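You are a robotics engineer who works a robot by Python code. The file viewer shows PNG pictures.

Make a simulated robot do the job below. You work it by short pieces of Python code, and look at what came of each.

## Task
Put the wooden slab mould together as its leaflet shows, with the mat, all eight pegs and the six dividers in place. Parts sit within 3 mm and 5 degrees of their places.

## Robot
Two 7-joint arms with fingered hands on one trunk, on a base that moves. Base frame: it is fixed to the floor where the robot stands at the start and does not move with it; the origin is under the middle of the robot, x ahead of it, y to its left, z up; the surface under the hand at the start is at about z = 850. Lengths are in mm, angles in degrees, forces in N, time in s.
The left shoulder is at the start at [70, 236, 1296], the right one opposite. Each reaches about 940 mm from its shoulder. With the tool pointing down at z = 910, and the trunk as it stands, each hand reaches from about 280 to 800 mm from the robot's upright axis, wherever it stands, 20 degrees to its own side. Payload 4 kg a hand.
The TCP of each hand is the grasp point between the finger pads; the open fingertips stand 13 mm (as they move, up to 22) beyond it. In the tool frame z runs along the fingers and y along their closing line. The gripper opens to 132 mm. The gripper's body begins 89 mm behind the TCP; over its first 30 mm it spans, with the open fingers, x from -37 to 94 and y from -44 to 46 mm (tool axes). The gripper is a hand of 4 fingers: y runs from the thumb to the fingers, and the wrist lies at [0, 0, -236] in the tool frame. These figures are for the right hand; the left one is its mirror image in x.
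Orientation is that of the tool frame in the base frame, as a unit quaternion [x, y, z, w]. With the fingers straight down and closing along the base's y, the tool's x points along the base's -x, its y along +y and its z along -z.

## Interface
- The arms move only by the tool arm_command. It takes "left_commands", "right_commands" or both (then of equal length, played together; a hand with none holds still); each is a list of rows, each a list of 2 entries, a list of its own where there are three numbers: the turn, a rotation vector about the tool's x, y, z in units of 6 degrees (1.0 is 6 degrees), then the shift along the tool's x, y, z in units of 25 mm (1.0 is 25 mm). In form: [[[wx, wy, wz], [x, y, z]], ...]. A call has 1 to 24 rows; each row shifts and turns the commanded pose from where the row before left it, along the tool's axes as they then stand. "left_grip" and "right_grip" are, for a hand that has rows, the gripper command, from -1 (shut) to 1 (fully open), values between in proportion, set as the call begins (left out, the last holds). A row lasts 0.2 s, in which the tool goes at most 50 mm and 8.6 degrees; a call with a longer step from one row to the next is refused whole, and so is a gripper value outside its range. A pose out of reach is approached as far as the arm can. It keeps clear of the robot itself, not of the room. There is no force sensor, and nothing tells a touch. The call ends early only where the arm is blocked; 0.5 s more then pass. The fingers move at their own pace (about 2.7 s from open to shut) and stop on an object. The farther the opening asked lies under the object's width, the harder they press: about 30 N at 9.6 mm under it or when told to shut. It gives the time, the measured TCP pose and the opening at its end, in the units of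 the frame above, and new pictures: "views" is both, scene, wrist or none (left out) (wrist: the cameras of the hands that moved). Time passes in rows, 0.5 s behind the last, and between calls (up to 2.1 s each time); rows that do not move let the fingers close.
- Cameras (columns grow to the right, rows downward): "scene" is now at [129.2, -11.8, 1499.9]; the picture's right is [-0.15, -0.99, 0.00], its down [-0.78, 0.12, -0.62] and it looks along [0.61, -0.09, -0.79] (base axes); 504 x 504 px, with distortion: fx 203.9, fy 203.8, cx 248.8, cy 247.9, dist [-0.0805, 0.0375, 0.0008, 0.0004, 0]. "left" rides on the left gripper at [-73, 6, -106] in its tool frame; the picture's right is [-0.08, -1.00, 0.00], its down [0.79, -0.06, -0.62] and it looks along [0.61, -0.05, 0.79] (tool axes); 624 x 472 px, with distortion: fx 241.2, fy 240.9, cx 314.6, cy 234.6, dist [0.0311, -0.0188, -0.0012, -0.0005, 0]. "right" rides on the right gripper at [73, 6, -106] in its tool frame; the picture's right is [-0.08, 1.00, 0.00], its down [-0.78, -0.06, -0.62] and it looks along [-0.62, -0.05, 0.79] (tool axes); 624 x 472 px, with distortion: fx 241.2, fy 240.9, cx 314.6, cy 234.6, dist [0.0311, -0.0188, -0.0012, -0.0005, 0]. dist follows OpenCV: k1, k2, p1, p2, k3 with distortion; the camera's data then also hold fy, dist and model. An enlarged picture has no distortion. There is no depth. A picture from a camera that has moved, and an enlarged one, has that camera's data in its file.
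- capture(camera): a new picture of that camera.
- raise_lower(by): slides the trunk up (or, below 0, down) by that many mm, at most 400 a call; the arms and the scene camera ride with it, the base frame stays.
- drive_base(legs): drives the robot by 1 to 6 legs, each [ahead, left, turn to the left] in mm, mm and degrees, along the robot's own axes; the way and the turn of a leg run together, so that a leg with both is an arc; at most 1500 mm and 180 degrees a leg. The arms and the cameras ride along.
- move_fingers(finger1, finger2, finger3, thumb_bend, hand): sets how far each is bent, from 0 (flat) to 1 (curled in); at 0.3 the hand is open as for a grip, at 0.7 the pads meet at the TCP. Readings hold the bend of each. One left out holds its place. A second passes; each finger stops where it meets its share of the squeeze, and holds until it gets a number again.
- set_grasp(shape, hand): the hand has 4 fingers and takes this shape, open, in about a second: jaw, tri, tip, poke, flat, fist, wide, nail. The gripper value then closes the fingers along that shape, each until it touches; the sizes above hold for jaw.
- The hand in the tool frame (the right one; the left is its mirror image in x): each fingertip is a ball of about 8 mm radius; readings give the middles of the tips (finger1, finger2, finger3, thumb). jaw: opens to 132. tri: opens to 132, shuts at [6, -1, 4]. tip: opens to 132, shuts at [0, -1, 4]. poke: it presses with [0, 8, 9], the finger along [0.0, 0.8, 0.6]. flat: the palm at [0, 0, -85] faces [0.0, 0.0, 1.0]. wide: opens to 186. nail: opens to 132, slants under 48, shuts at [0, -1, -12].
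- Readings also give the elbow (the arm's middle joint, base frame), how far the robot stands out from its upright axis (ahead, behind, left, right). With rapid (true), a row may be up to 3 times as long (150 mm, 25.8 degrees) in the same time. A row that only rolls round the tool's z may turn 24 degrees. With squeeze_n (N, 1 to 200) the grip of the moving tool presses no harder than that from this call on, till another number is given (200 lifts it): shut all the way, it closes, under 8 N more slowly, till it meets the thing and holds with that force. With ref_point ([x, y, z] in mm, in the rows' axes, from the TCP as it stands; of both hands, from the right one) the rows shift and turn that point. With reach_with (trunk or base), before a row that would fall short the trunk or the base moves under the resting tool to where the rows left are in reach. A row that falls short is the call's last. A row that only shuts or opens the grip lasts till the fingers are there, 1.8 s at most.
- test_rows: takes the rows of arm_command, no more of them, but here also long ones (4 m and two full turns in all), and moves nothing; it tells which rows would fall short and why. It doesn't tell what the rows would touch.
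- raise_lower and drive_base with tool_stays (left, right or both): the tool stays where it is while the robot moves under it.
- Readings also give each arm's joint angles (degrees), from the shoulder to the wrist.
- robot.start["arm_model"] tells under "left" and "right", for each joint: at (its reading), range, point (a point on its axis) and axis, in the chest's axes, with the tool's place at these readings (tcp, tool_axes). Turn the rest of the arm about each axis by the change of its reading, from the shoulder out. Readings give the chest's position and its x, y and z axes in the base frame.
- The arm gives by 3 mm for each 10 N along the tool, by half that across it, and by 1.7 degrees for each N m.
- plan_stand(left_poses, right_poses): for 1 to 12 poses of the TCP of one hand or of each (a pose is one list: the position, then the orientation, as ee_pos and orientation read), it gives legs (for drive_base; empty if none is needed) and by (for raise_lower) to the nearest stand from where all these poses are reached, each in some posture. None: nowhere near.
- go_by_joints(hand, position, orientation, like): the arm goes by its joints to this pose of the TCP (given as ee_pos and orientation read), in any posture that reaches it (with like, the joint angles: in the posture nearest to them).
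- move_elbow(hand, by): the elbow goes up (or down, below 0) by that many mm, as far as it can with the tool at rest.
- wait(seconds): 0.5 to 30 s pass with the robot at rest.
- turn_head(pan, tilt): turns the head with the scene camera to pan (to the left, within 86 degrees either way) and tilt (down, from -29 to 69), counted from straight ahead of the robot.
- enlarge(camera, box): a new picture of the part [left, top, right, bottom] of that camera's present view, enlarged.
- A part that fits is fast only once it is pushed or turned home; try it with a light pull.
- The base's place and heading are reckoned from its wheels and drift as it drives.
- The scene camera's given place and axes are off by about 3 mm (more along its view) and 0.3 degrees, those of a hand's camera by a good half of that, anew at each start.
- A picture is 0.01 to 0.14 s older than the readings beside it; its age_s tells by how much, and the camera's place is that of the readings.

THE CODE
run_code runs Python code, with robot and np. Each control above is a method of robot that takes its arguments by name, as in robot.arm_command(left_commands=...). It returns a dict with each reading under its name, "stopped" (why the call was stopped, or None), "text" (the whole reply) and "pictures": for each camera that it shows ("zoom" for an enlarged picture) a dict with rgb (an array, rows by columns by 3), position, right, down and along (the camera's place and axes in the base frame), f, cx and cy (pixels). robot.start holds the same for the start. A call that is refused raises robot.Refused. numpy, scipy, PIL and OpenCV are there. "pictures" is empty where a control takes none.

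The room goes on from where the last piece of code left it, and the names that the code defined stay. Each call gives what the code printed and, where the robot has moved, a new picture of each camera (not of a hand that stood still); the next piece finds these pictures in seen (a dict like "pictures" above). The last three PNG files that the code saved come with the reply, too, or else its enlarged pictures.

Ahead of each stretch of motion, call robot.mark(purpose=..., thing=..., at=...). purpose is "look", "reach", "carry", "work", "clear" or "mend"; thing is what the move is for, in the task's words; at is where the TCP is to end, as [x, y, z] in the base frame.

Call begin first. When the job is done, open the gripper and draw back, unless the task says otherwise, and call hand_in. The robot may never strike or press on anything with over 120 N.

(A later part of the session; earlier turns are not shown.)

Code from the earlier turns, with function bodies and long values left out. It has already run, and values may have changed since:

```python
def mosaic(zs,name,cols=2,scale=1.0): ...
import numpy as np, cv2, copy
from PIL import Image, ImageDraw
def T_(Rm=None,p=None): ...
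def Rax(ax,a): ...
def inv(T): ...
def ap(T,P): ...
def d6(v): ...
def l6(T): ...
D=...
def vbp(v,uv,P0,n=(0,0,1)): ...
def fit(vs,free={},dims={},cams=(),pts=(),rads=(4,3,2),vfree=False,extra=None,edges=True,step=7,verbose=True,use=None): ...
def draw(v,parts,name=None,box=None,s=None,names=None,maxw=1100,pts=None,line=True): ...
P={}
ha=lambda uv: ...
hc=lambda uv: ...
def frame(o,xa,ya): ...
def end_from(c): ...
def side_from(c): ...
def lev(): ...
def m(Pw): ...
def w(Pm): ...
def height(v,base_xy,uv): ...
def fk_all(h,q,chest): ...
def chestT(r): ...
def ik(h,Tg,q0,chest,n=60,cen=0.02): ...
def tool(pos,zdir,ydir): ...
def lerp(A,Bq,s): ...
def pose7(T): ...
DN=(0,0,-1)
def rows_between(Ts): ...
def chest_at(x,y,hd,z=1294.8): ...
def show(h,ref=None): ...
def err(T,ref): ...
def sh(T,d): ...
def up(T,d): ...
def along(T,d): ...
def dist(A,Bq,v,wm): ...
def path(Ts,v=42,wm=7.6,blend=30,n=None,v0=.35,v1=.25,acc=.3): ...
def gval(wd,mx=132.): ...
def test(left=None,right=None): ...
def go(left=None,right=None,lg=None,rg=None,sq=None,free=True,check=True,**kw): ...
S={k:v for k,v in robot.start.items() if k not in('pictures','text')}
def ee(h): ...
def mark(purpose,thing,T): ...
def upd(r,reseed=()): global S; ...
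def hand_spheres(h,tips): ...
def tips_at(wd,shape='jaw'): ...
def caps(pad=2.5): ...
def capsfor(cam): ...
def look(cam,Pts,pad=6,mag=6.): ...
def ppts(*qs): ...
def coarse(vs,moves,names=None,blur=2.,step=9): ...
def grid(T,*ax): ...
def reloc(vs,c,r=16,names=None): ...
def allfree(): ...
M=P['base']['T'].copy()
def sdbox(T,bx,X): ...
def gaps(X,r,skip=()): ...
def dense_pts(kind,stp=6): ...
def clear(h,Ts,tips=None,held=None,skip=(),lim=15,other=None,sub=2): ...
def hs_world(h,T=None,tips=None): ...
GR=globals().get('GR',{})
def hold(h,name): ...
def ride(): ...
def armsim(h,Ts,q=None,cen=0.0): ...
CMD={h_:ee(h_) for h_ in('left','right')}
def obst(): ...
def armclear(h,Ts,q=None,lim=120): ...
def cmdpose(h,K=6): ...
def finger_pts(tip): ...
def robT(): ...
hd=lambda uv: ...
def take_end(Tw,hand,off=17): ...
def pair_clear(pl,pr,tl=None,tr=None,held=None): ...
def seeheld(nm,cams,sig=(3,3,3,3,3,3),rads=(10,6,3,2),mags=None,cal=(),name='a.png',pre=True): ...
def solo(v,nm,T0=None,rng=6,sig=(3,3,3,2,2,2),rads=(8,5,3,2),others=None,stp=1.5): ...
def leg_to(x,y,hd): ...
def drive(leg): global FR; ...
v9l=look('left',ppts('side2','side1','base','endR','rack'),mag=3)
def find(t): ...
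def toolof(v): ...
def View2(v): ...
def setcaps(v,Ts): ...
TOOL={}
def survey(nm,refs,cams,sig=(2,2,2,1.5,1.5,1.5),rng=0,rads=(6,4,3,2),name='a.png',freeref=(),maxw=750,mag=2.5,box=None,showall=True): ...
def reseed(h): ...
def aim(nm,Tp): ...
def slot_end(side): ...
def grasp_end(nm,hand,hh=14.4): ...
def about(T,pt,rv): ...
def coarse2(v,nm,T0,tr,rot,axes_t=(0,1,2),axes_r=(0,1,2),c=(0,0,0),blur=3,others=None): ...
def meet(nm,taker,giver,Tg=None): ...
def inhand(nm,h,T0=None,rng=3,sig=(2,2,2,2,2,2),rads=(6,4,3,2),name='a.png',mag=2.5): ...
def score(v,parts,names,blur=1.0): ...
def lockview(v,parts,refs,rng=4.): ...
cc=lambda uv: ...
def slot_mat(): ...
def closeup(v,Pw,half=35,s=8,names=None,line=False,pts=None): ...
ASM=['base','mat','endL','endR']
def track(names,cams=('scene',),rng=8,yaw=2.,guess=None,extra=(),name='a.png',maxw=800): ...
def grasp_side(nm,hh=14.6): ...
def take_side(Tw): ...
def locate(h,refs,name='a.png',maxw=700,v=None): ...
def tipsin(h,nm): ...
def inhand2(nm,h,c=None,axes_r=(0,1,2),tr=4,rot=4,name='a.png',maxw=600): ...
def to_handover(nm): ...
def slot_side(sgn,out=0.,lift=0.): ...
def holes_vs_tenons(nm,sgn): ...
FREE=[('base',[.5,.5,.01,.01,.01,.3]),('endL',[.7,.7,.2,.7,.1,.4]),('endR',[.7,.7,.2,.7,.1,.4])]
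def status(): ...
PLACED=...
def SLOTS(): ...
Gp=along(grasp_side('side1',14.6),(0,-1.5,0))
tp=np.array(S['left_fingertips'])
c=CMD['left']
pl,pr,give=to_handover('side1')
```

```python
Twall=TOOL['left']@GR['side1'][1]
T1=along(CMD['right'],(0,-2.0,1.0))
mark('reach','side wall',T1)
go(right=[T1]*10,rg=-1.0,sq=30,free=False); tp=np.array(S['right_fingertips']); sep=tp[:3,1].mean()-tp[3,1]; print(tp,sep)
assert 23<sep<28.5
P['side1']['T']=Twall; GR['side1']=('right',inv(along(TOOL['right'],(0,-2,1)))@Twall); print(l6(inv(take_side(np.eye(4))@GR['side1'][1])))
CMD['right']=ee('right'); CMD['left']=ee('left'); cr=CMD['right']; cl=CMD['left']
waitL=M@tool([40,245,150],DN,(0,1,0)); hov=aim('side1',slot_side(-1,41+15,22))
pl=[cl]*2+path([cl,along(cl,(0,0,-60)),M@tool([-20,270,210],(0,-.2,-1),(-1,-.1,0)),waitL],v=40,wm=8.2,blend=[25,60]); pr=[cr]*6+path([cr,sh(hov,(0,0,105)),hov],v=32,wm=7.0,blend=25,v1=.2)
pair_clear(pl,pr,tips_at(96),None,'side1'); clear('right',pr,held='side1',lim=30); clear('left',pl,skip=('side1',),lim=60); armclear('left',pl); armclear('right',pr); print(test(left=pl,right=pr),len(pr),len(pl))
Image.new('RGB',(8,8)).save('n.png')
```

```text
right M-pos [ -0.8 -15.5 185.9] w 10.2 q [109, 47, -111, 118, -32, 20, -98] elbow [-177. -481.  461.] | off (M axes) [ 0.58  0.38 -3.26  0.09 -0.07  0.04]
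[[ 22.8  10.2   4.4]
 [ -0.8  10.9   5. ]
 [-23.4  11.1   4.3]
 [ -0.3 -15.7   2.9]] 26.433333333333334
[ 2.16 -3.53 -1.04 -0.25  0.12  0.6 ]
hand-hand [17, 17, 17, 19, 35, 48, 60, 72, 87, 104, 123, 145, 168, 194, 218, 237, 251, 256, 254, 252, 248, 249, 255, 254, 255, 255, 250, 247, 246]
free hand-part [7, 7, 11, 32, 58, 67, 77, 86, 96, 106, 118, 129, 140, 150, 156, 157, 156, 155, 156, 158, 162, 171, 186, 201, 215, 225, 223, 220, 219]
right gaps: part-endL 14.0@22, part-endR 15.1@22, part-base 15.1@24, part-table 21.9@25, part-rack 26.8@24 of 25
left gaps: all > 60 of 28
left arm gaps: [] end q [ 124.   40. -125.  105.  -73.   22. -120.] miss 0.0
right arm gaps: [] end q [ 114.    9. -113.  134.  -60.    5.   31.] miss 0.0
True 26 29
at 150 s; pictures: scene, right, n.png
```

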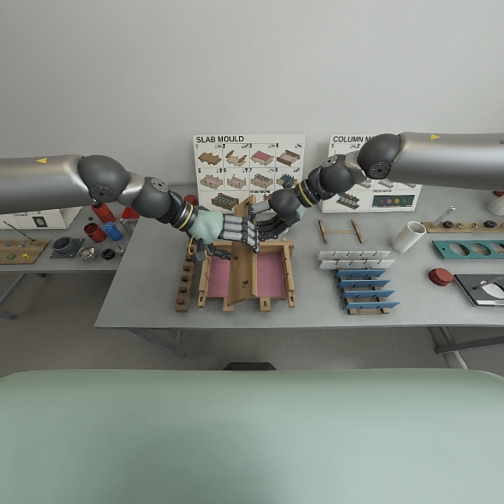

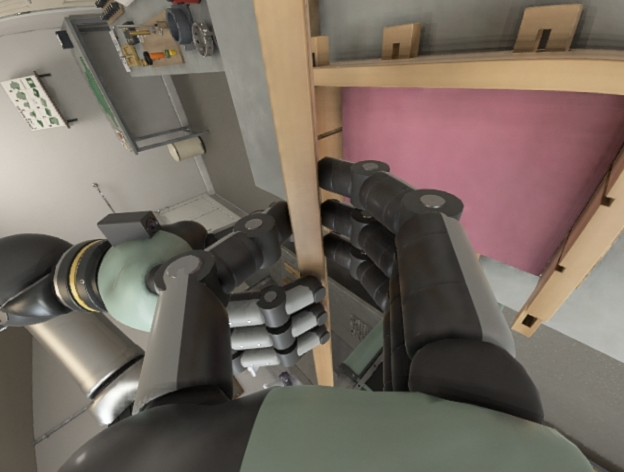

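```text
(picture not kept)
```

```python
g=GR['side1'][1].copy(); mid=(tp[:3].mean(0)+tp[3])/2; g[:3,3]+=g[:3,0]*ap(inv(g),mid)[0]; GR['side1']=('right',g)
hov=aim('side1',slot_side(-1,41+15,22)); halfL=M@tool([20,255,170],DN,(-.65,.76,0))
pl=[cl]*2+path([cl,along(cl,(0,0,-60)),M@tool([-20,270,210],(0,-.2,-1),(-1,-.1,0)),halfL],v=42,wm=8.4,blend=[25,60]); pr=[cr]*5+path([cr,sh(hov,(0,0,105)),hov],v=33,wm=7.5,blend=25,v1=.2); print(len(pl),len(pr))
pair_clear(pl,pr,tips_at(96),None,'side1'); clear('right',pr,held='side1',lim=25)
mark('carry','side wall',aim('side1',slot_side(-1)))
go(left=pl,right=pr,lg=gval(96),free=False); ride()
def scenefit(nm,refs,tr=8,rot=4,name='a.png',maxw=900):
    vS=look('scene',ppts(nm,*refs),pad=10); View2(vS); setcaps(vS,{})
    fit([(vS,{**P,nm:dict(P[nm],skip=True)})],[],rads=(3,2),vfree=True,use=refs); cpt=inv(GR[nm][1])[:3,3]
    for a,b,bl in ((tr,rot,3),(tr/4,rot/4,1.5)):
        G=coarse([(vS,P)],grid(P[nm]['T']@T_(None,cpt),np.linspace(-a,a,9),np.linspace(-a,a,9),0,np.linspace(-b,b,7),0,np.linspace(-b,b,5)*.7),[nm],bl,10); P[nm]['T']=G@P[nm]['T']
    fit([(vS,P)],[(P[nm],[2,2,2,2,3,2])],rads=(5,3,2),use=[nm])
    if name: draw(vS,P,name,names=[nm]+refs,maxw=maxw)
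REF=['base','endL','endR','mat','side2']
scenefit('side1',REF); print(err(P['side1']['T'],slot_side(-1)))
```

```text
23 24
hand-hand [17, 17, 17, 20, 37, 48, 60, 74, 91, 111, 133, 158, 184, 212, 235, 252, 255, 252, 246, 245, 248, 245, 244, 243]
free hand-part [7, 7, 10, 31, 55, 64, 74, 84, 95, 108, 120, 131, 140, 147, 149, 150, 149, 150, 153, 163, 176, 189, 197, 199]
right gaps: part-endL 14.0@20, part-endR 15.1@20, part-base 15.1@22, part-table 21.9@23 of 23
left M-pos [ 20.1 255.4 170.8] w 93.0 q [132, 41, -130, 110, -70, 25, -77] elbow [-190.  437.  554.] | off (M axes) [0.11 0.43 0.79 0.08 0.03 0.24]
right M-pos [-184.2  -34.7   64.9] w 9.9 q [114, 9, -112, 135, -61, 5, 32] elbow [ -97. -272.  516.] | off (M axes) [-0.67  0.7   0.62 -0.19  0.08 -0.06]
edges 368 median |r| 0.45 px
edges 264 median |r| 0.26 px
  side1 moved [ 3.65  1.96 -2.53  3.18 -1.93  1.05] sd [0.16 0.15 0.4  0.29 0.13 0.09]
a.png box 49 36 scale 1.158
[-53.37  -3.05  17.51  -1.02  -1.83   0.71]
at 157 s; pictures: scene, right, left, a.png
```

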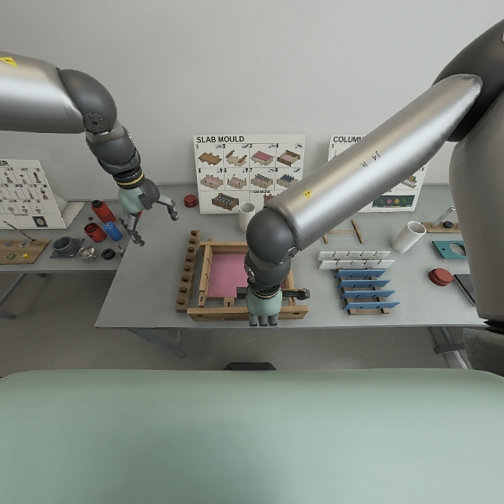

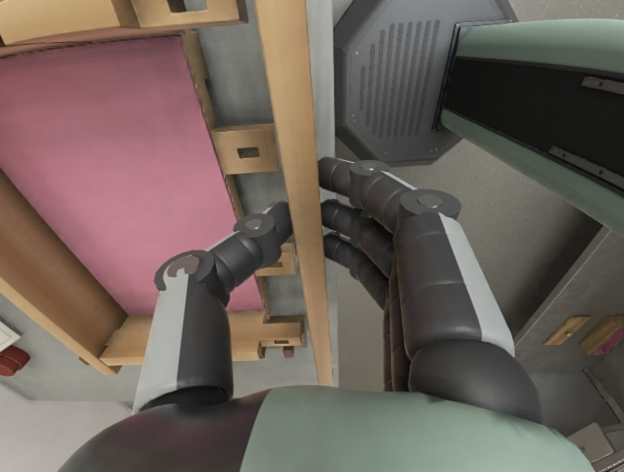

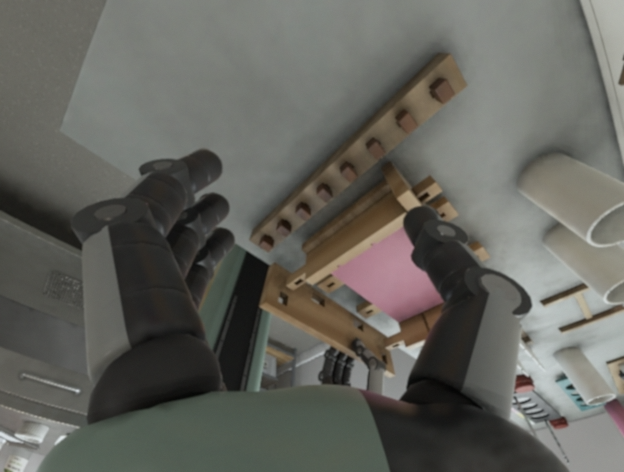

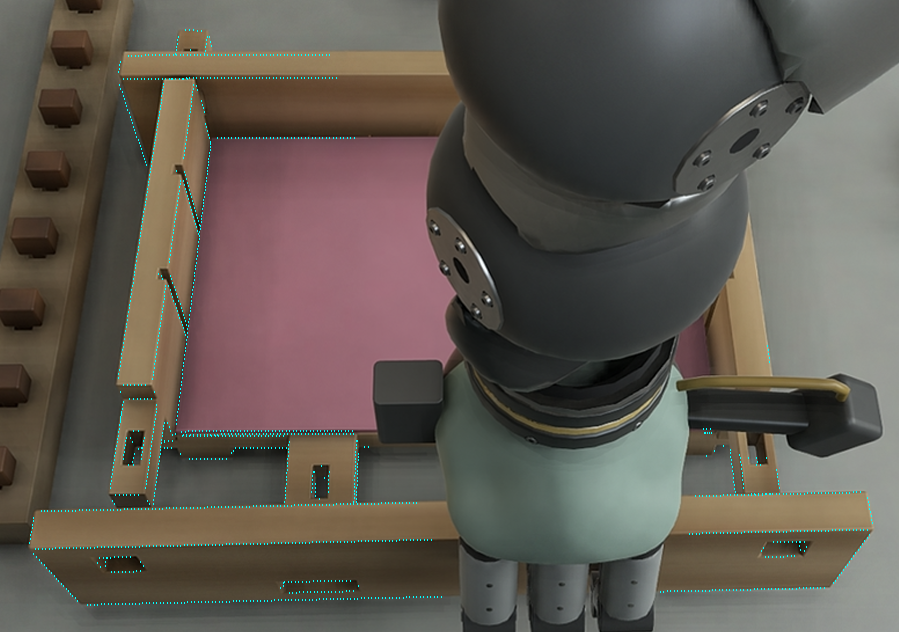

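```python
Tkeep=P['side1']['T'].copy(); P['side1']['skip']=True; vr_=locate('right',REF,name=None); P['side1'].pop('skip')
GR['side1']=('right',inv(TOOL['right'])@Tkeep)
vs31=survey('side1',REF,('right','scene','left'),sig=(2,2,2,1,1.5,1),rng=0,rads=(8,5,3,2),maxw=600,mag=3.5,freeref=FREE+[('side2',[1,1,.1,.1,.7,.4])])
print('off',err(P['side1']['T'],slot_side(-1)),'tool - cmd',err(TOOL['right'],CMD['right'])); tipsin('right','side1'); status()
```

```text
edges 1251 median |r| 0.47 px
dv [-0.39  0.47  0.38  0.13  0.05 -0.  ] tool - cmd [ 0.28 -0.84  1.79 -0.24  0.05 -0.13]
edges 4018 median |r| 0.40 px
  side1 moved [-0.64 -0.04  1.54  0.17  0.24  0.05] sd [0.13 0.12 0.11 0.06 0.1  0.03]
  base moved [-0.15  0.25 -0.   -0.   -0.    0.01] sd [0.05 0.05 0.01 0.01 0.01 0.03]
  endL moved [ 0.06  0.09  0.06  0.14 -0.09  0.12] sd [0.1  0.05 0.1  0.04 0.06 0.03]
  endR moved [ 0.16 -0.15  0.    0.05  0.09  0.04] sd [0.09 0.13 0.07 0.14 0.03 0.04]
  side2 moved [ 1.82 -0.69  0.01  0.11 -0.61 -0.24] sd [0.28 0.14 0.09 0.05 0.1  0.11]
  dv [('right', [-0.48, 0.02, 0.18, 0.01, 0.11, -0.03]), ('scene', [-0.14, -0.46, -0.13, -0.02, -0.01, -0.01]), ('left', [0.54, -0.93, -0.19, 0.01, -0.0, -0.21])]
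off [-53.79  -3.27  18.83  -0.81  -1.6    0.73] tool - cmd [ 0.22 -1.11  1.81 -0.12  0.07 -0.07]
tips in side1 [[-13.4, -58.4, 67.1], [-13.3, -34.4, 69.4], [-13.7, -12.0, 69.5], [12.9, -34.9, 70.1]]
base [-39.31   0.71  -0.    -0.01  -0.01  -0.15]
  endL [-0.82  0.36  0.19  0.58 -0.04 -0.12]
  endR [ 0.11  0.24  0.49  0.3  -0.03 -0.19]
  mat [ 0.05  0.11  0.29  0.02  0.04 -0.07]
  side2 [ 1.45 -0.98  0.06 -0.07 -0.28 -0.53]
at 157 s; pictures: a.png
```

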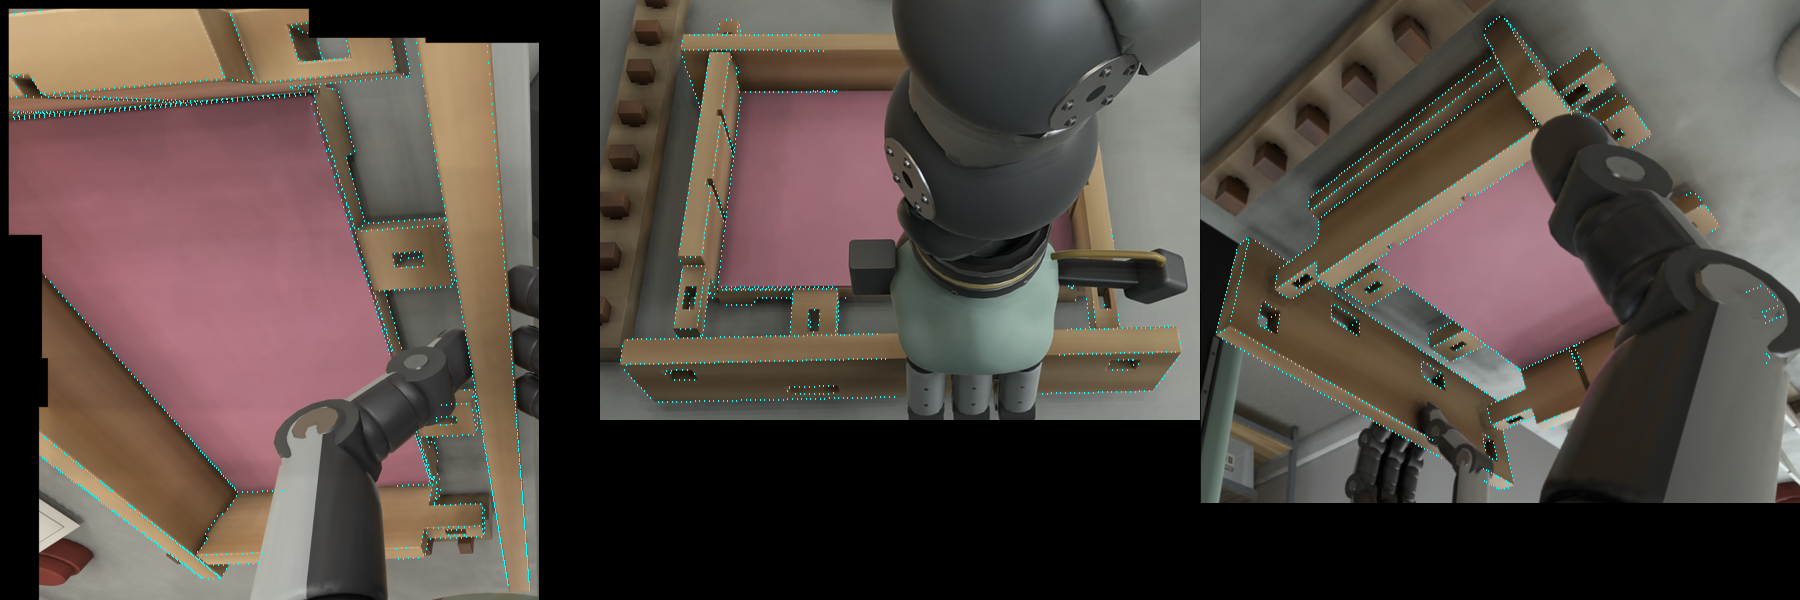

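```python
reseed('right'); hov=aim('side1',slot_side(-1,41+4.5,0.7))
go(right=path([CMD['right'],sh(hov,(-4,0,7)),hov],v=7,wm=1.2,blend=3,v0=.6,v1=.4),free=False)
FREE2=FREE+[('side2',[1,.7,.1,.1,.7,.4])]
vs32=survey('side1',REF,('right','scene','left'),sig=(2,2,2,1,1.5,1),rng=2,rads=(5,3,2),maxw=600,mag=3.5,freeref=FREE2,name=None)
print('off',err(P['side1']['T'],slot_side(-1)),'tool - cmd',err(TOOL['right'],CMD['right'])); holes_vs_tenons('side1',-1)
v=vs32[2]; mosaic([closeup(v,ap(P['base']['T'],[-121,y_,z_]),half=55,s=3.2,line=True) for y_,z_ in ((128,30),(55,-5),(-55,-5),(-128,30))],'b.png',cols=4)
draw(vs32[1],P,'a.png',names=['side1']+REF,maxw=800);
```

```text
right M-pos [-175.   -32.7   47.3] w 9.9 q [111, 10, -115, 132, -60, 4, 28] elbow [ -92. -274.  498.] | off (M axes) [-1.59  1.33 -0.26  0.01  0.19  0.17]
edges 3769 median |r| 0.35 px
  side1 moved [ 0.01  0.12 -0.36 -0.05 -0.   -0.07] sd [0.14 0.12 0.12 0.06 0.1  0.03]
  base moved [-0.04  0.1  -0.   -0.    0.   -0.01] sd [0.05 0.05 0.01 0.01 0.01 0.03]
  endL moved [ 0.09  0.    0.03 -0.09 -0.13  0.01] sd [0.1  0.05 0.12 0.05 0.06 0.04]
  endR moved [ 0.01 -0.11 -0.07 -0.1   0.01 -0.03] sd [0.09 0.12 0.07 0.14 0.03 0.04]
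  side2 moved [ 0.13 -0.07 -0.05 -0.01 -0.03  0.04] sd [0.26 0.15 0.09 0.05 0.1  0.11]
  dv [('right', [0.06, -0.04, -1.17, 0.05, 0.06, -0.02]), ('scene', [-0.13, -0.26, -0.15, -0.01, -0.01, 0.01]), ('left', [0.51, -0.71, -0.03, 0.04, 0.01, -0.18])]
off [-46.16   0.89   1.76  -0.     0.16   0.19] tool - cmd [-0.45  0.83  1.55 -0.02  0.16  0.23]
tenon-hole (gap, y, z): low L [ 5.41 -0.94 -1.64] high L [ 5.54 -0.47 -2.01] low R [ 5.05 -0.66 -1.64] high R [ 3.84 -0.5  -2.49]
a.png box 32 24 scale 1.064
at 159 s; pictures: scene, right, b.png, a.png
```

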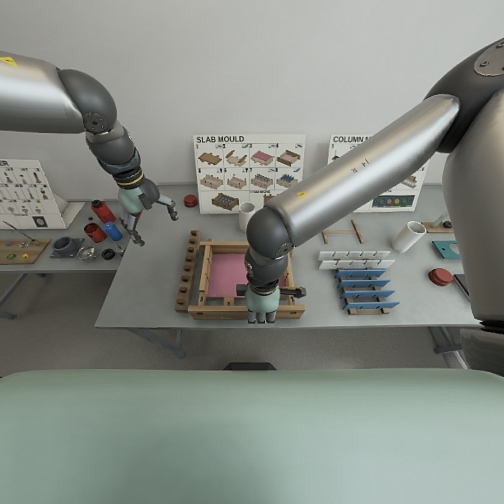

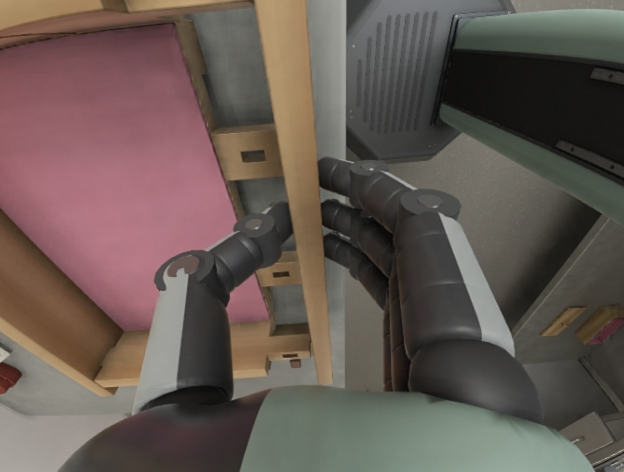

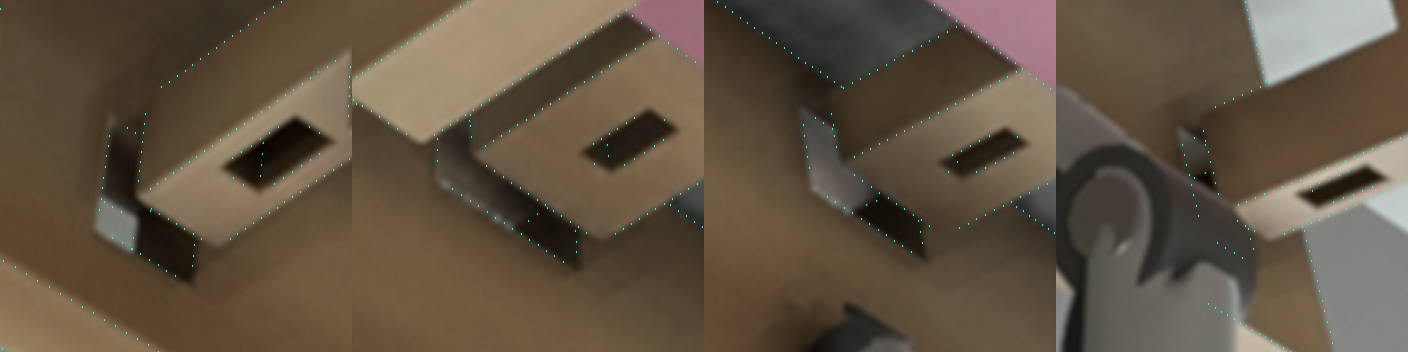

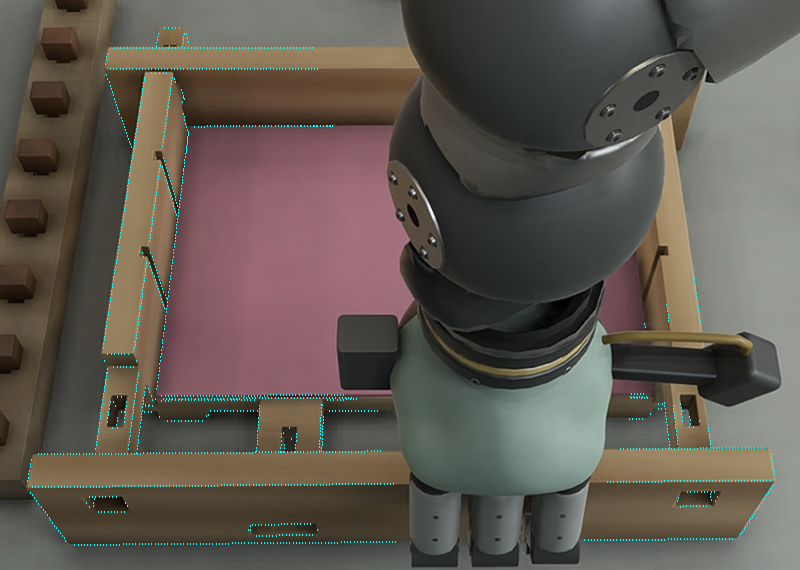

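```python
reseed('right'); a1=sh(aim('side1',slot_side(-1,41+3.5,-0.3)),(0,.2,0)); a2=sh(aim('side1',slot_side(-1,41-6,-0.3)),(0,.2,0))
mark('work','side wall',aim('side1',slot_side(-1)))
go(right=[a1]+[lerp(a1,a2,u) for u in (.1,.35,.65,1)],free=False)
vs33=survey('side1',REF,('right','scene','left'),sig=(2,2,2,1,1.5,1),rng=2,rads=(5,3,2),maxw=600,mag=3.5,freeref=FREE2,name=None)
print('off',err(P['side1']['T'],slot_side(-1)),'tool - cmd',err(TOOL['right'],CMD['right'])); holes_vs_tenons('side1',-1)
v=vs33[2]; mosaic([closeup(v,ap(P['base']['T'],[-115,y_,z_]),half=55,s=3.2,line=True) for y_,z_ in ((128,30),(55,-5),(-55,-5),(-128,30))],'b.png',cols=4)
```

```text
right M-pos [-161.5  -34.9   46. ] w 9.8 q [111, 10, -115, 130, -60, 4, 26] elbow [ -90. -281.  497.] | off (M axes) [ 1.45 -1.11 -1.03  0.03  0.19  0.13]
edges 3784 median |r| 0.37 px
  side1 moved [ 0.03 -0.06  0.31  0.1  -0.19 -0.2 ] sd [0.14 0.12 0.14 0.06 0.1  0.04]
  base moved [-0.03 -0.03 -0.   -0.    0.   -0.02] sd [0.05 0.05 0.01 0.01 0.01 0.03]
  endL moved [-0.06  0.    0.19  0.06 -0.06 -0.06] sd [0.11 0.04 0.12 0.05 0.06 0.04]
  endR moved [-0.05 -0.1  -0.   -0.16 -0.01 -0.02] sd [0.09 0.12 0.07 0.14 0.03 0.04]
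  side2 moved [-0.14 -0.02 -0.03  0.01 -0.   -0.07] sd [0.25 0.15 0.09 0.05 0.1  0.1 ]
  dv [('right', [-0.78, -0.27, -0.14, 0.01, 0.02, 0.04]), ('scene', [-0.11, 0.09, -0.31, 0.02, -0.02, 0.01]), ('left', [0.46, -0.72, -0.34, 0.04, -0.01, -0.2])]
off [-34.6   -0.01   0.23   0.12   0.01  -0.02] tool - cmd [ 0.7  -0.29  0.17  0.06  0.21  0.14]
tenon-hole (gap, y, z): low L [-6.31  0.02 -0.25] high L [-6.31  0.61 -0.76] low R [-6.27  0.31 -0.02] high R [-7.14  0.6  -0.64]
at 160 s; pictures: scene, right, b.png
```

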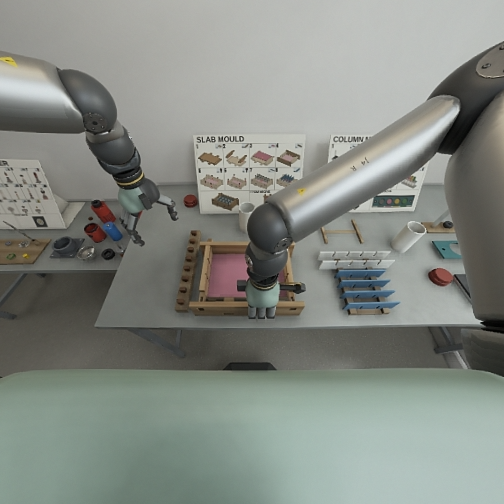

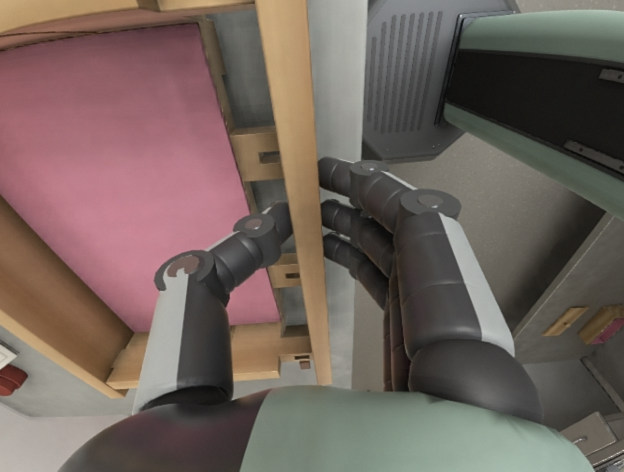

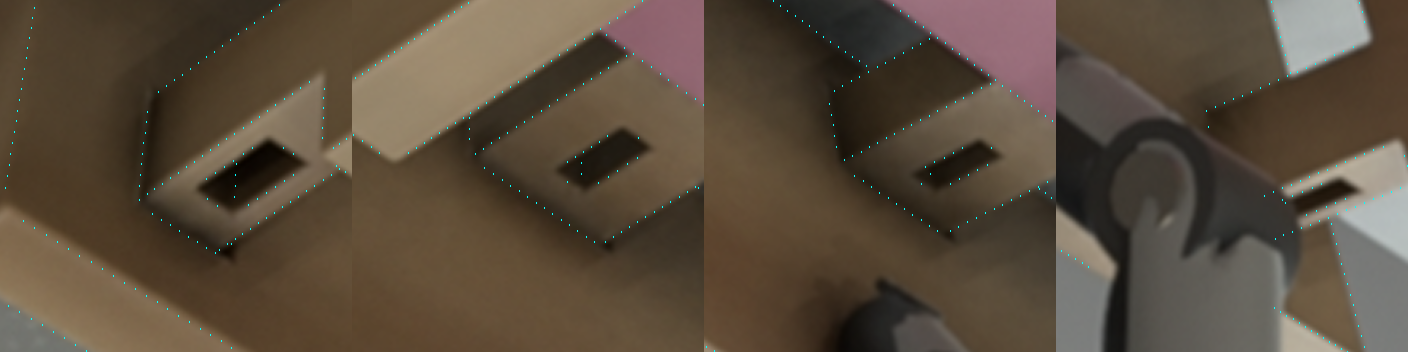

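```python
c=CMD['right']; d=P['base']['T'][:3,:3]@[34.6+5,0,0]; T1=c.copy(); T1[:3,3]+=d
go(right=path([c,T1],v=6,v0=.5,v1=.25,acc=.2),free=False)
ride(); track(['base','endL','endR','mat'],extra=['rack'],rng=4,yaw=1,name=None,guess=T_(None,M[:3,:3]@[2,0,0]))
vs34=survey('side1',REF,('right','scene','left'),sig=(2,2,2,1,1.5,1),rng=3,rads=(6,4,3,2),maxw=600,mag=3.5,freeref=[('base',[1,1,.01,.01,.01,.4]),('endL',[1,.7,.2,.7,.1,.4]),('endR',[1,.7,.2,.7,.1,.4]),('mat',[1,1,.1,.01,.01,.4]),('side2',[2,.7,.1,.1,.7,.6])])
PLACED['side1']=lambda:slot_side(-1); status(); print('tool - cmd',err(TOOL['right'],CMD['right']))
```

```text
right M-pos [-123.8  -32.2   45.4] w 9.9 q [112, 12, -117, 124, -59, 7, 19] elbow [ -93. -288.  499.] | off (M axes) [-0.41  1.75 -1.62  0.29 -0.03 -0.13]
base now [-35.76   0.48  -0.01  -0.01  -0.01  -0.01]
edges 3356 median |r| 0.40 px
  side1 moved [-0.04 -1.13 -0.73 -0.14  0.41  0.59] sd [0.36 0.33 0.17 0.08 0.06 0.06]
  base moved [-0.39  0.05 -0.   -0.   -0.    0.05] sd [0.36 0.3  0.01 0.01 0.01 0.06]
  endL moved [ 1.57  0.21  0.11  0.04  0.06 -0.  ] sd [0.38 0.3  0.14 0.05 0.07 0.06]
  endR moved [-0.39  0.03 -0.15  0.04 -0.05  0.1 ] sd [0.38 0.32 0.09 0.14 0.04 0.06]
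  mat moved [-0.53 -0.08  0.05  0.    0.    0.11] sd [0.38 0.31 0.08 0.01 0.01 0.08]
  side2 moved [ 3.11  0.19 -0.02  0.02  0.02  0.52] sd [0.39 0.34 0.08 0.05 0.11 0.07]
  dv [('right', [1.31, -1.24, -1.24, 0.07, 0.05, -0.02]), ('scene', [-0.02, 0.12, -0.26, -0.01, 0.02, 0.03]), ('left', [0.51, -0.55, 0.24, -0.03, -0.01, -0.2])]
base [-36.15   0.53  -0.01  -0.01  -0.02   0.03]
  endL [ 1.2   0.45  0.53  0.6  -0.16 -0.19]
  endR [ 1.02  0.32  0.28  0.52  0.02 -0.16]
  mat [-0.03 -0.08  0.35  0.02  0.04  0.02]
  side2 [ 1.39 -1.01 -0.02 -0.05 -0.28 -0.23]
  side1 [-0.67  0.67 -0.11  0.16  0.51 -0.05]
tool - cmd [-0.92 -0.06 -0.17  0.07  0.08 -0.11]
at 162 s; pictures: scene, right, a.png
```

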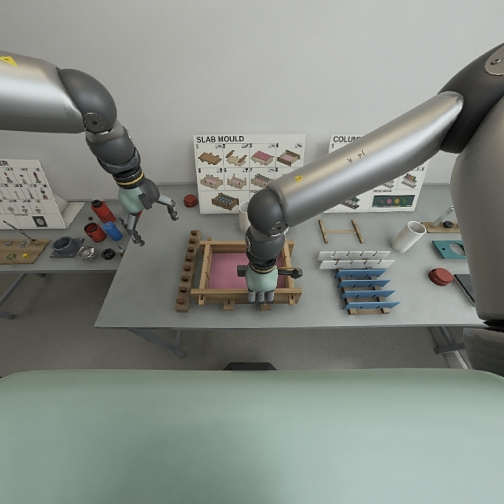

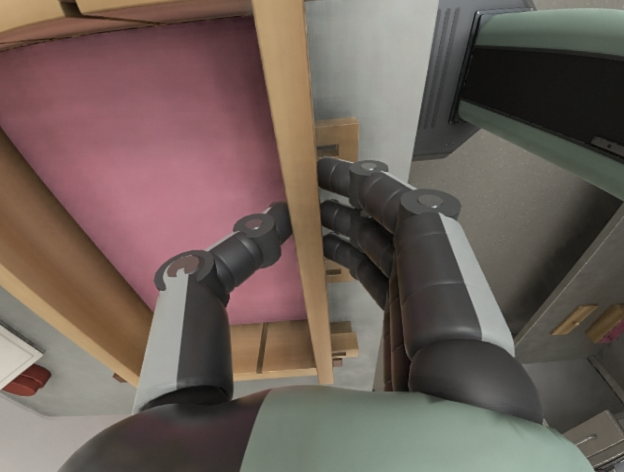

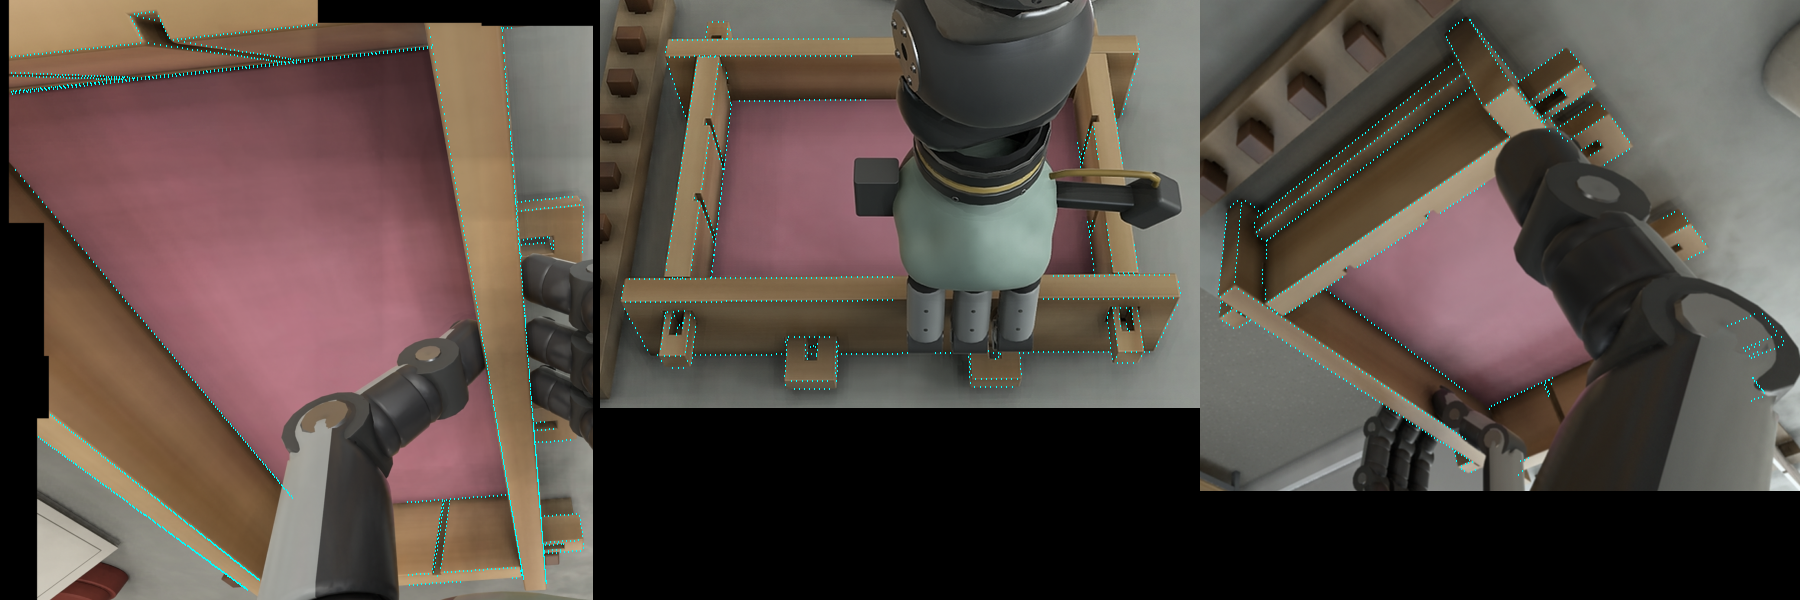

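```python
del GR['side1']; ASM.append('side1')
c=CMD['right']; TOOL['left']=toolof(vs34[2]); reseed('left')
overR=M@tool([-120,40,150],DN,(0,1,0))
pr=[c,c,up(c,1)]+path([up(c,1),up(c,70),overR],blend=35); pl=path([CMD['left'],M@tool([60,290,170],DN,(0,1,0))],n=12); pl=[CMD['left']]*(len(pr)-len(pl))+pl
clear('right',pr[3:],tips_at(50),lim=30); armclear('right',pr); pair_clear(pl,pr)
mark('clear','side wall',overR)
go(left=pl,right=pr,rg=gval(50),free=False)
r=upd(robot.set_grasp(shape='tip',hand='right')); print(S['right_fingertips'],S['right_bend'],S['right_gripper_width'])
vs35=survey(None,REF+['side1'],('right','scene','left'),rads=(4,3,2),maxw=600,mag=3,freeref=[('base',[.5,.5,.01,.01,.01,.3]),('endL',[1,.7,.2,.7,.1,.4]),('endR',[1,.7,.2,.7,.1,.4]),('mat',[1,1,.1,.01,.01,.4]),('side2',[1,.7,.1,.1,.7,.4]),('side1',[1,.7,.1,.1,.7,.4])])
status()
```

```text
right gaps: hand-side1 17.5@0 of 15
right arm gaps: [] end q [ 121.    4. -105.  117.  -65.   23.  114.] miss 0.0
hand-hand [211, 211, 211, 212, 214, 205, 197, 193, 191, 193, 195, 196, 198, 200, 203, 203, 199, 197, 196]
left M-pos [ 60.  292.3 170.8] w 93.0 q [131, 40, -135, 100, -69, 27, -127] elbow [-181.  434.  553.] | off (M axes) [ 0.04  2.34  0.8  -0.23 -0.27 -0.39]
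right M-pos [-120.6   38.4  149.8] w 50.9 q [119, 5, -102, 117, -68, 21, 113] elbow [-109. -243.  548.] | off (M axes) [-0.55 -1.59 -0.18  0.31  0.13  0.19]
[[23.9, 97.4, -8.0], [0.1, 73.1, 5.2], [-21.8, 95.9, -6.8], [0.4, -73.3, 5.3]] [0.07, 0.31, 0.09, 0.31] 131.6
edges 2950 median |r| 0.34 px
  base moved [ 0.24  0.05 -0.   -0.   -0.    0.02] sd [0.28 0.26 0.01 0.01 0.01 0.06]
  endL moved [ 0.22 -0.19 -0.07 -0.19  0.1   0.07] sd [0.31 0.28 0.12 0.15 0.06 0.06]
  endR moved [-0.42 -0.01  0.17  0.31  0.01  0.04] sd [0.31 0.27 0.11 0.13 0.05 0.06]
  mat moved [ 0.25  0.06  0.07 -0.   -0.   -0.09] sd [0.33 0.27 0.08 0.01 0.01 0.1 ]
  side2 moved [ 0.64  0.28 -0.06  0.06  0.26  0.16] sd [0.3  0.29 0.08 0.06 0.11 0.07]
  side1 moved [-0.29  0.01 -0.07 -0.04 -0.51  0.05] sd [0.3  0.27 0.08 0.05 0.08 0.06]
  dv [('right', [-0.55, 1.0, 0.22, -0.06, 0.05, 0.06]), ('scene', [-0.0, -0.01, -0.72, 0.01, 0.02, 0.0]), ('left', [1.14, -0.47, 0.07, -0.23, 0.04, -0.14])]
base [-35.91   0.58  -0.01  -0.01  -0.02   0.05]
  endL [ 1.14  0.21  0.46  0.41 -0.06 -0.14]
  endR [ 1.25  0.28  0.44  0.21  0.01 -0.14]
  mat [-0.01 -0.07  0.42  0.02  0.04 -0.09]
  side2 [ 1.8  -0.81 -0.08  0.   -0.03 -0.08]
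  side1 [-1.2   0.65 -0.18  0.12  0.01 -0.02]
at 170 s; pictures: scene, right, left, a.png
```

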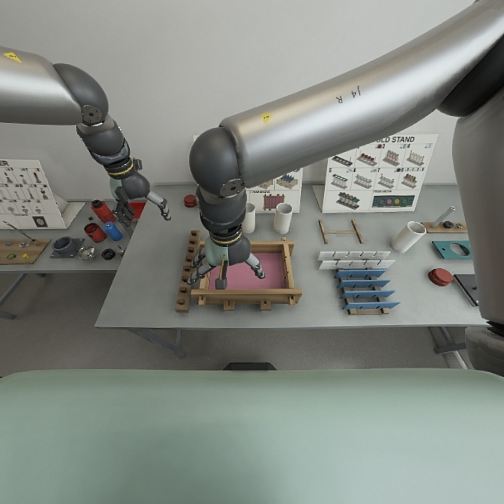

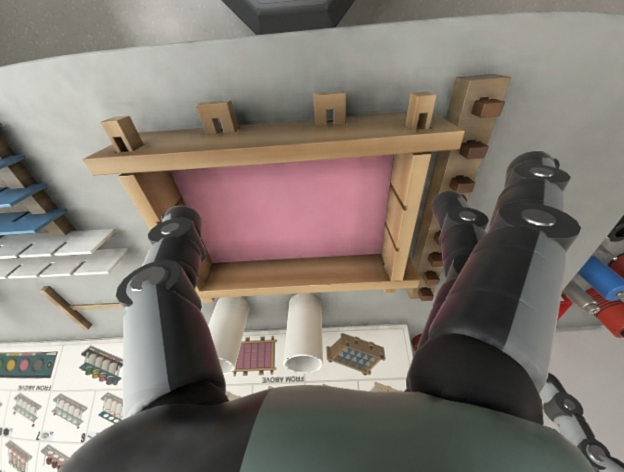

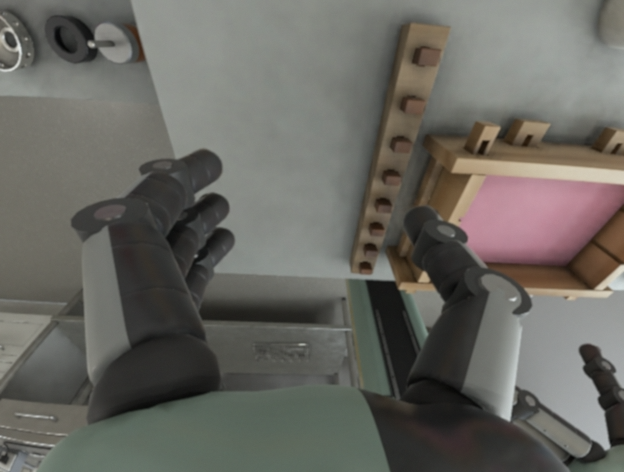

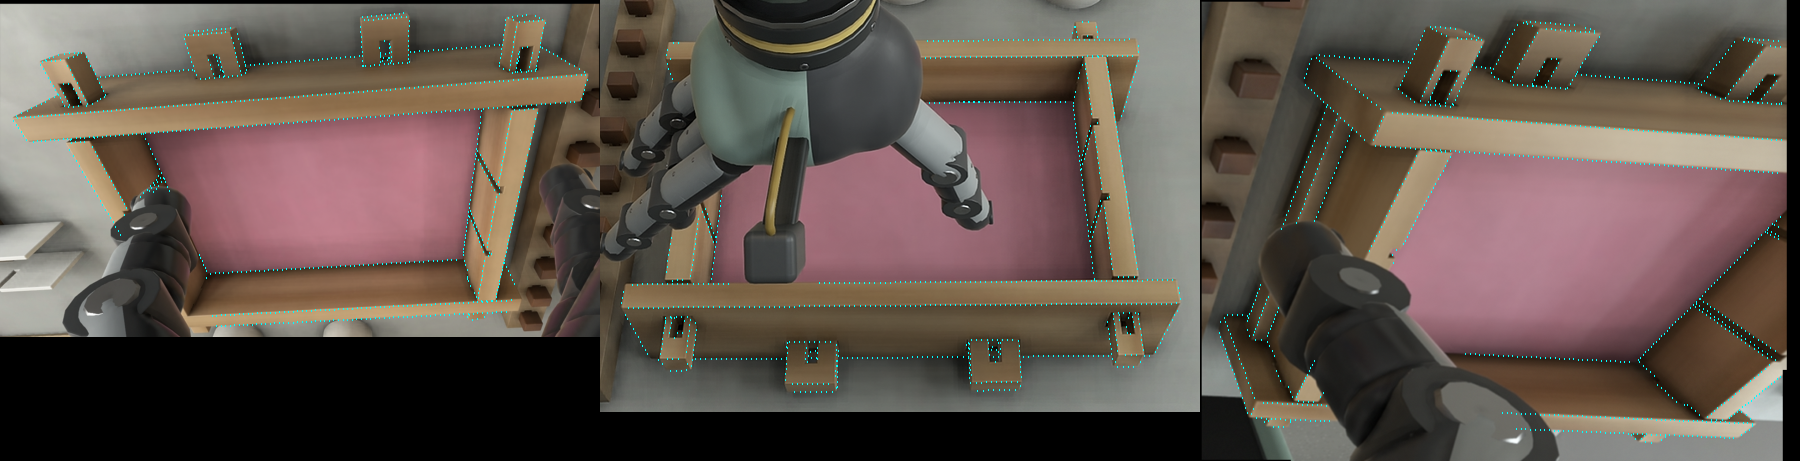

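```python
TOOL['right']=toolof(vs35[0]); TOOL['left']=toolof(vs35[2]); reseed('left'); reseed('right')
def pinchT(Tp,sgn,al=18,be=9,hh=12.2,out=2.3):
    R0=tool([0,0,0],DN,(0,1,0))[:3,:3]
    return Tp@T_(Rax('x',be)@Rax('y',sgn*al)@R0,[sgn*out,0,hh])@T_(None,[0,1,-3.8])
def tips_tip(wd,spare=(103,-13)): y=wd/2+8; return [[23,spare[0],spare[1]],[0,y,4.7],[-23,spare[0],spare[1]],[0,-y-1.5,2.9]]
def slot_peg(sx,sy,high,d=0.):
    if not high: return P['base']['T']@T_(None,[sx*(D['bW']+D['sT']+D['pX']+.5+d),sy*D['bty'],0])
    return P['base']['T']@T_(None,[sx*(D['bW']+D['sT']+D['pX']+.5+d),sy*(D['gi']+D['go'])/2,-D['gd']+D['et1']+.3])
for k in range(8): P['peg%d'%k]['T']=P['rack']['T']@T_(None,[-133+38*k,0,0]); 
print([m(P['peg%d'%k]['T'][:3,3]).round(1).tolist() for k in (0,7)])
print(pinchT(np.eye(4),-1)[:3,2],pinchT(np.eye(4),1)[:3,2])
for k in range(8):
    hh_='right' if k<4 else 'left'; G=pinchT(P['peg%d'%k]['T'],-1 if k<4 else 1); print(k,end=' '); clear(hh_,[up(G,30),G],tips_tip(27),lim=8)
for sx,hh_ in ((-1,'right'),(1,'left')):
    for sy in (1,-1):
        for high,u in ((0,12),(1,0)):
            G=pinchT(up(slot_peg(sx,sy,high),u),sx); print(sx,sy,high,end=' '); clear(hh_,[up(G,40),G],tips_tip(16),lim=10)
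            print('     reach',test(**{hh_:path([CMD[hh_],up(G,60),G],wm=8.4,v=48)}))
Image.new('RGB',(8,8)).save('n.png')
```

```text
[[-135.3, 196.5, 1.5], [130.7, 196.6, 1.4]]
[ 0.31  0.15 -0.94] [-0.31  0.15 -0.94]
0 right gaps: hand-endR 1.9@1, hand-side1 2.2@1, hand-rack 2.3@1, hand-peg0 4.6@1 of 1
1 right gaps: hand-side1 -8.5@1, hand-endR -2.0@1, hand-rack 2.3@1, hand-peg1 4.6@1 of 1
2 right gaps: hand-endR -1.9@1, hand-rack 2.3@1, hand-peg2 4.6@1 of 1
3 right gaps: hand-endR -1.8@1, hand-rack 2.3@1, hand-peg3 4.6@1 of 1
4 left gaps: hand-endR -1.7@1, hand-side2 0.0@1, hand-rack 2.3@1, hand-peg4 4.6@1 of 1
5 left gaps: hand-side2 -6.7@1, hand-endR 2.3@1, hand-rack 2.3@1, hand-peg5 4.6@1 of 1
6 left gaps: hand-rack 2.3@1, hand-peg6 4.6@1 of 1
7 left gaps: hand-rack 2.3@1, hand-peg7 4.6@1 of 1
-1 1 0 right gaps: hand-side1 -1.1@0 of 1
     reach True
-1 1 1 right gaps: hand-side1 -1.1@1, hand-endR 5.9@1 of 1
     reach True
-1 -1 0 right gaps: hand-side1 -1.2@0 of 1
     reach True
-1 -1 1 right gaps: hand-side1 -1.2@1, hand-endL 5.9@1 of 1
TEST 7 rows: ['right hand would fall short: row 4, 5 (row 4: joint 4, 5 at its end (1 is at the shoulder); short by 25.0 mm and 3.0 degrees; the last pose is in reach with the trunk moved by 100.0 mm; with reach_with the robot looks for a place from which the rows are in reach)']
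     reach False
1 1 0 left gaps: hand-side2 -1.8@1 of 1
     reach True
1 1 1 left gaps: hand-side2 -1.9@1, hand-endR 5.6@1 of 1
     reach True
1 -1 0 left gaps: hand-side2 -1.7@1 of 1
TEST 11 rows: ['left hand would fall short: row 8, 9 (row 8: the arm would meet the other arm; short by 35.0 mm and 2.0 degrees; the last pose is in reach with the trunk moved by -300.0 mm; with reach_with the robot looks for a place from which the rows are in reach)']
     reach False
1 -1 1 left gaps: hand-side2 -1.5@1, hand-endL 5.4@1 of 1
TEST 13 rows: ['left hand would fall short: row 8, 9, 10, 11, 12, 13 (row 8: the arm would meet the other arm; short by 4.0 mm and 0.0 degrees; no clear posture reaches the last pose from here; it does with the base 100.0 mm ahead and 0.0 to the left and the trunk moved by -300.0; it does with the tool turned by [-28.0, 4.0, 9.0] degrees about the base axes; with reach_with the robot looks for a place from which the rows are in reach)']
     reach False
at 170 s; pictures: scene, n.png
```

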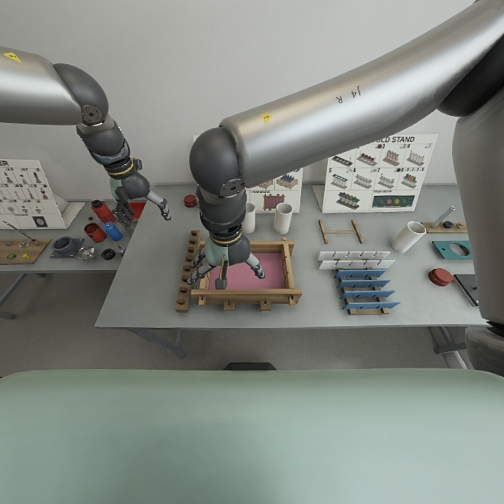

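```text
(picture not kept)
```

```python
v=v9l; dvk=v['dv'].copy(); Tt=toolof(v); cc=lambda uv:np.array(uv)/0.799-18
print('finger',ap(inv(Tt),vbp(v,cc([(526,538),(675,456)]),ap(Tt,[-33,0,0]),Tt[:3,0])).round(1).tolist(),'model',np.round(finger_pts((13,4.7))[1:3],1).tolist())
print('thumb',ap(inv(Tt),vbp(v,cc([(1115,690)]),ap(Tt,[-11.5,0,0]),Tt[:3,0])).round(1).tolist(),ap(inv(Tt),vbp(v,cc([(952,590)]),ap(Tt,[-10,0,0]),Tt[:3,0])).round(1).tolist(),'model',np.round(finger_pts((13.6,2.5))[1:3],1).tolist())
print('discs',ap(inv(Tt),vbp(v,cc([(452,550),(600,548),(628,462),(720,462)]),ap(Tt,[-32,0,0]),Tt[:3,0])).round(1).tolist(),ap(inv(Tt),vbp(v,cc([(1042,690),(1182,715),(903,590),(1000,600)]),ap(Tt,[-10,0,0]),Tt[:3,0])).round(1).tolist())
Image.new('RGB',(8,8)).save('n.png')
```

```text
finger [[-33.0, 41.8, -41.4], [-33.0, 28.7, -12.5]] model [[38.7, -40.7], [28.8, -9.3]]
thumb [[-11.5, -44.4, -41.0]] [[-10.0, -23.5, -13.8]] model [[41.0, -41.2], [30.5, -9.9]]
discs [[-32.0, 50.1, -43.7], [-32.0, 32.7, -41.1], [-32.0, 36.3, -14.0], [-32.0, 21.4, -11.3]] [[-10.0, -33.2, -40.4], [-10.0, -54.4, -44.3], [-10.0, -13.7, -14.8], [-10.0, -32.5, -16.2]]
at 170 s; pictures: n.png
```

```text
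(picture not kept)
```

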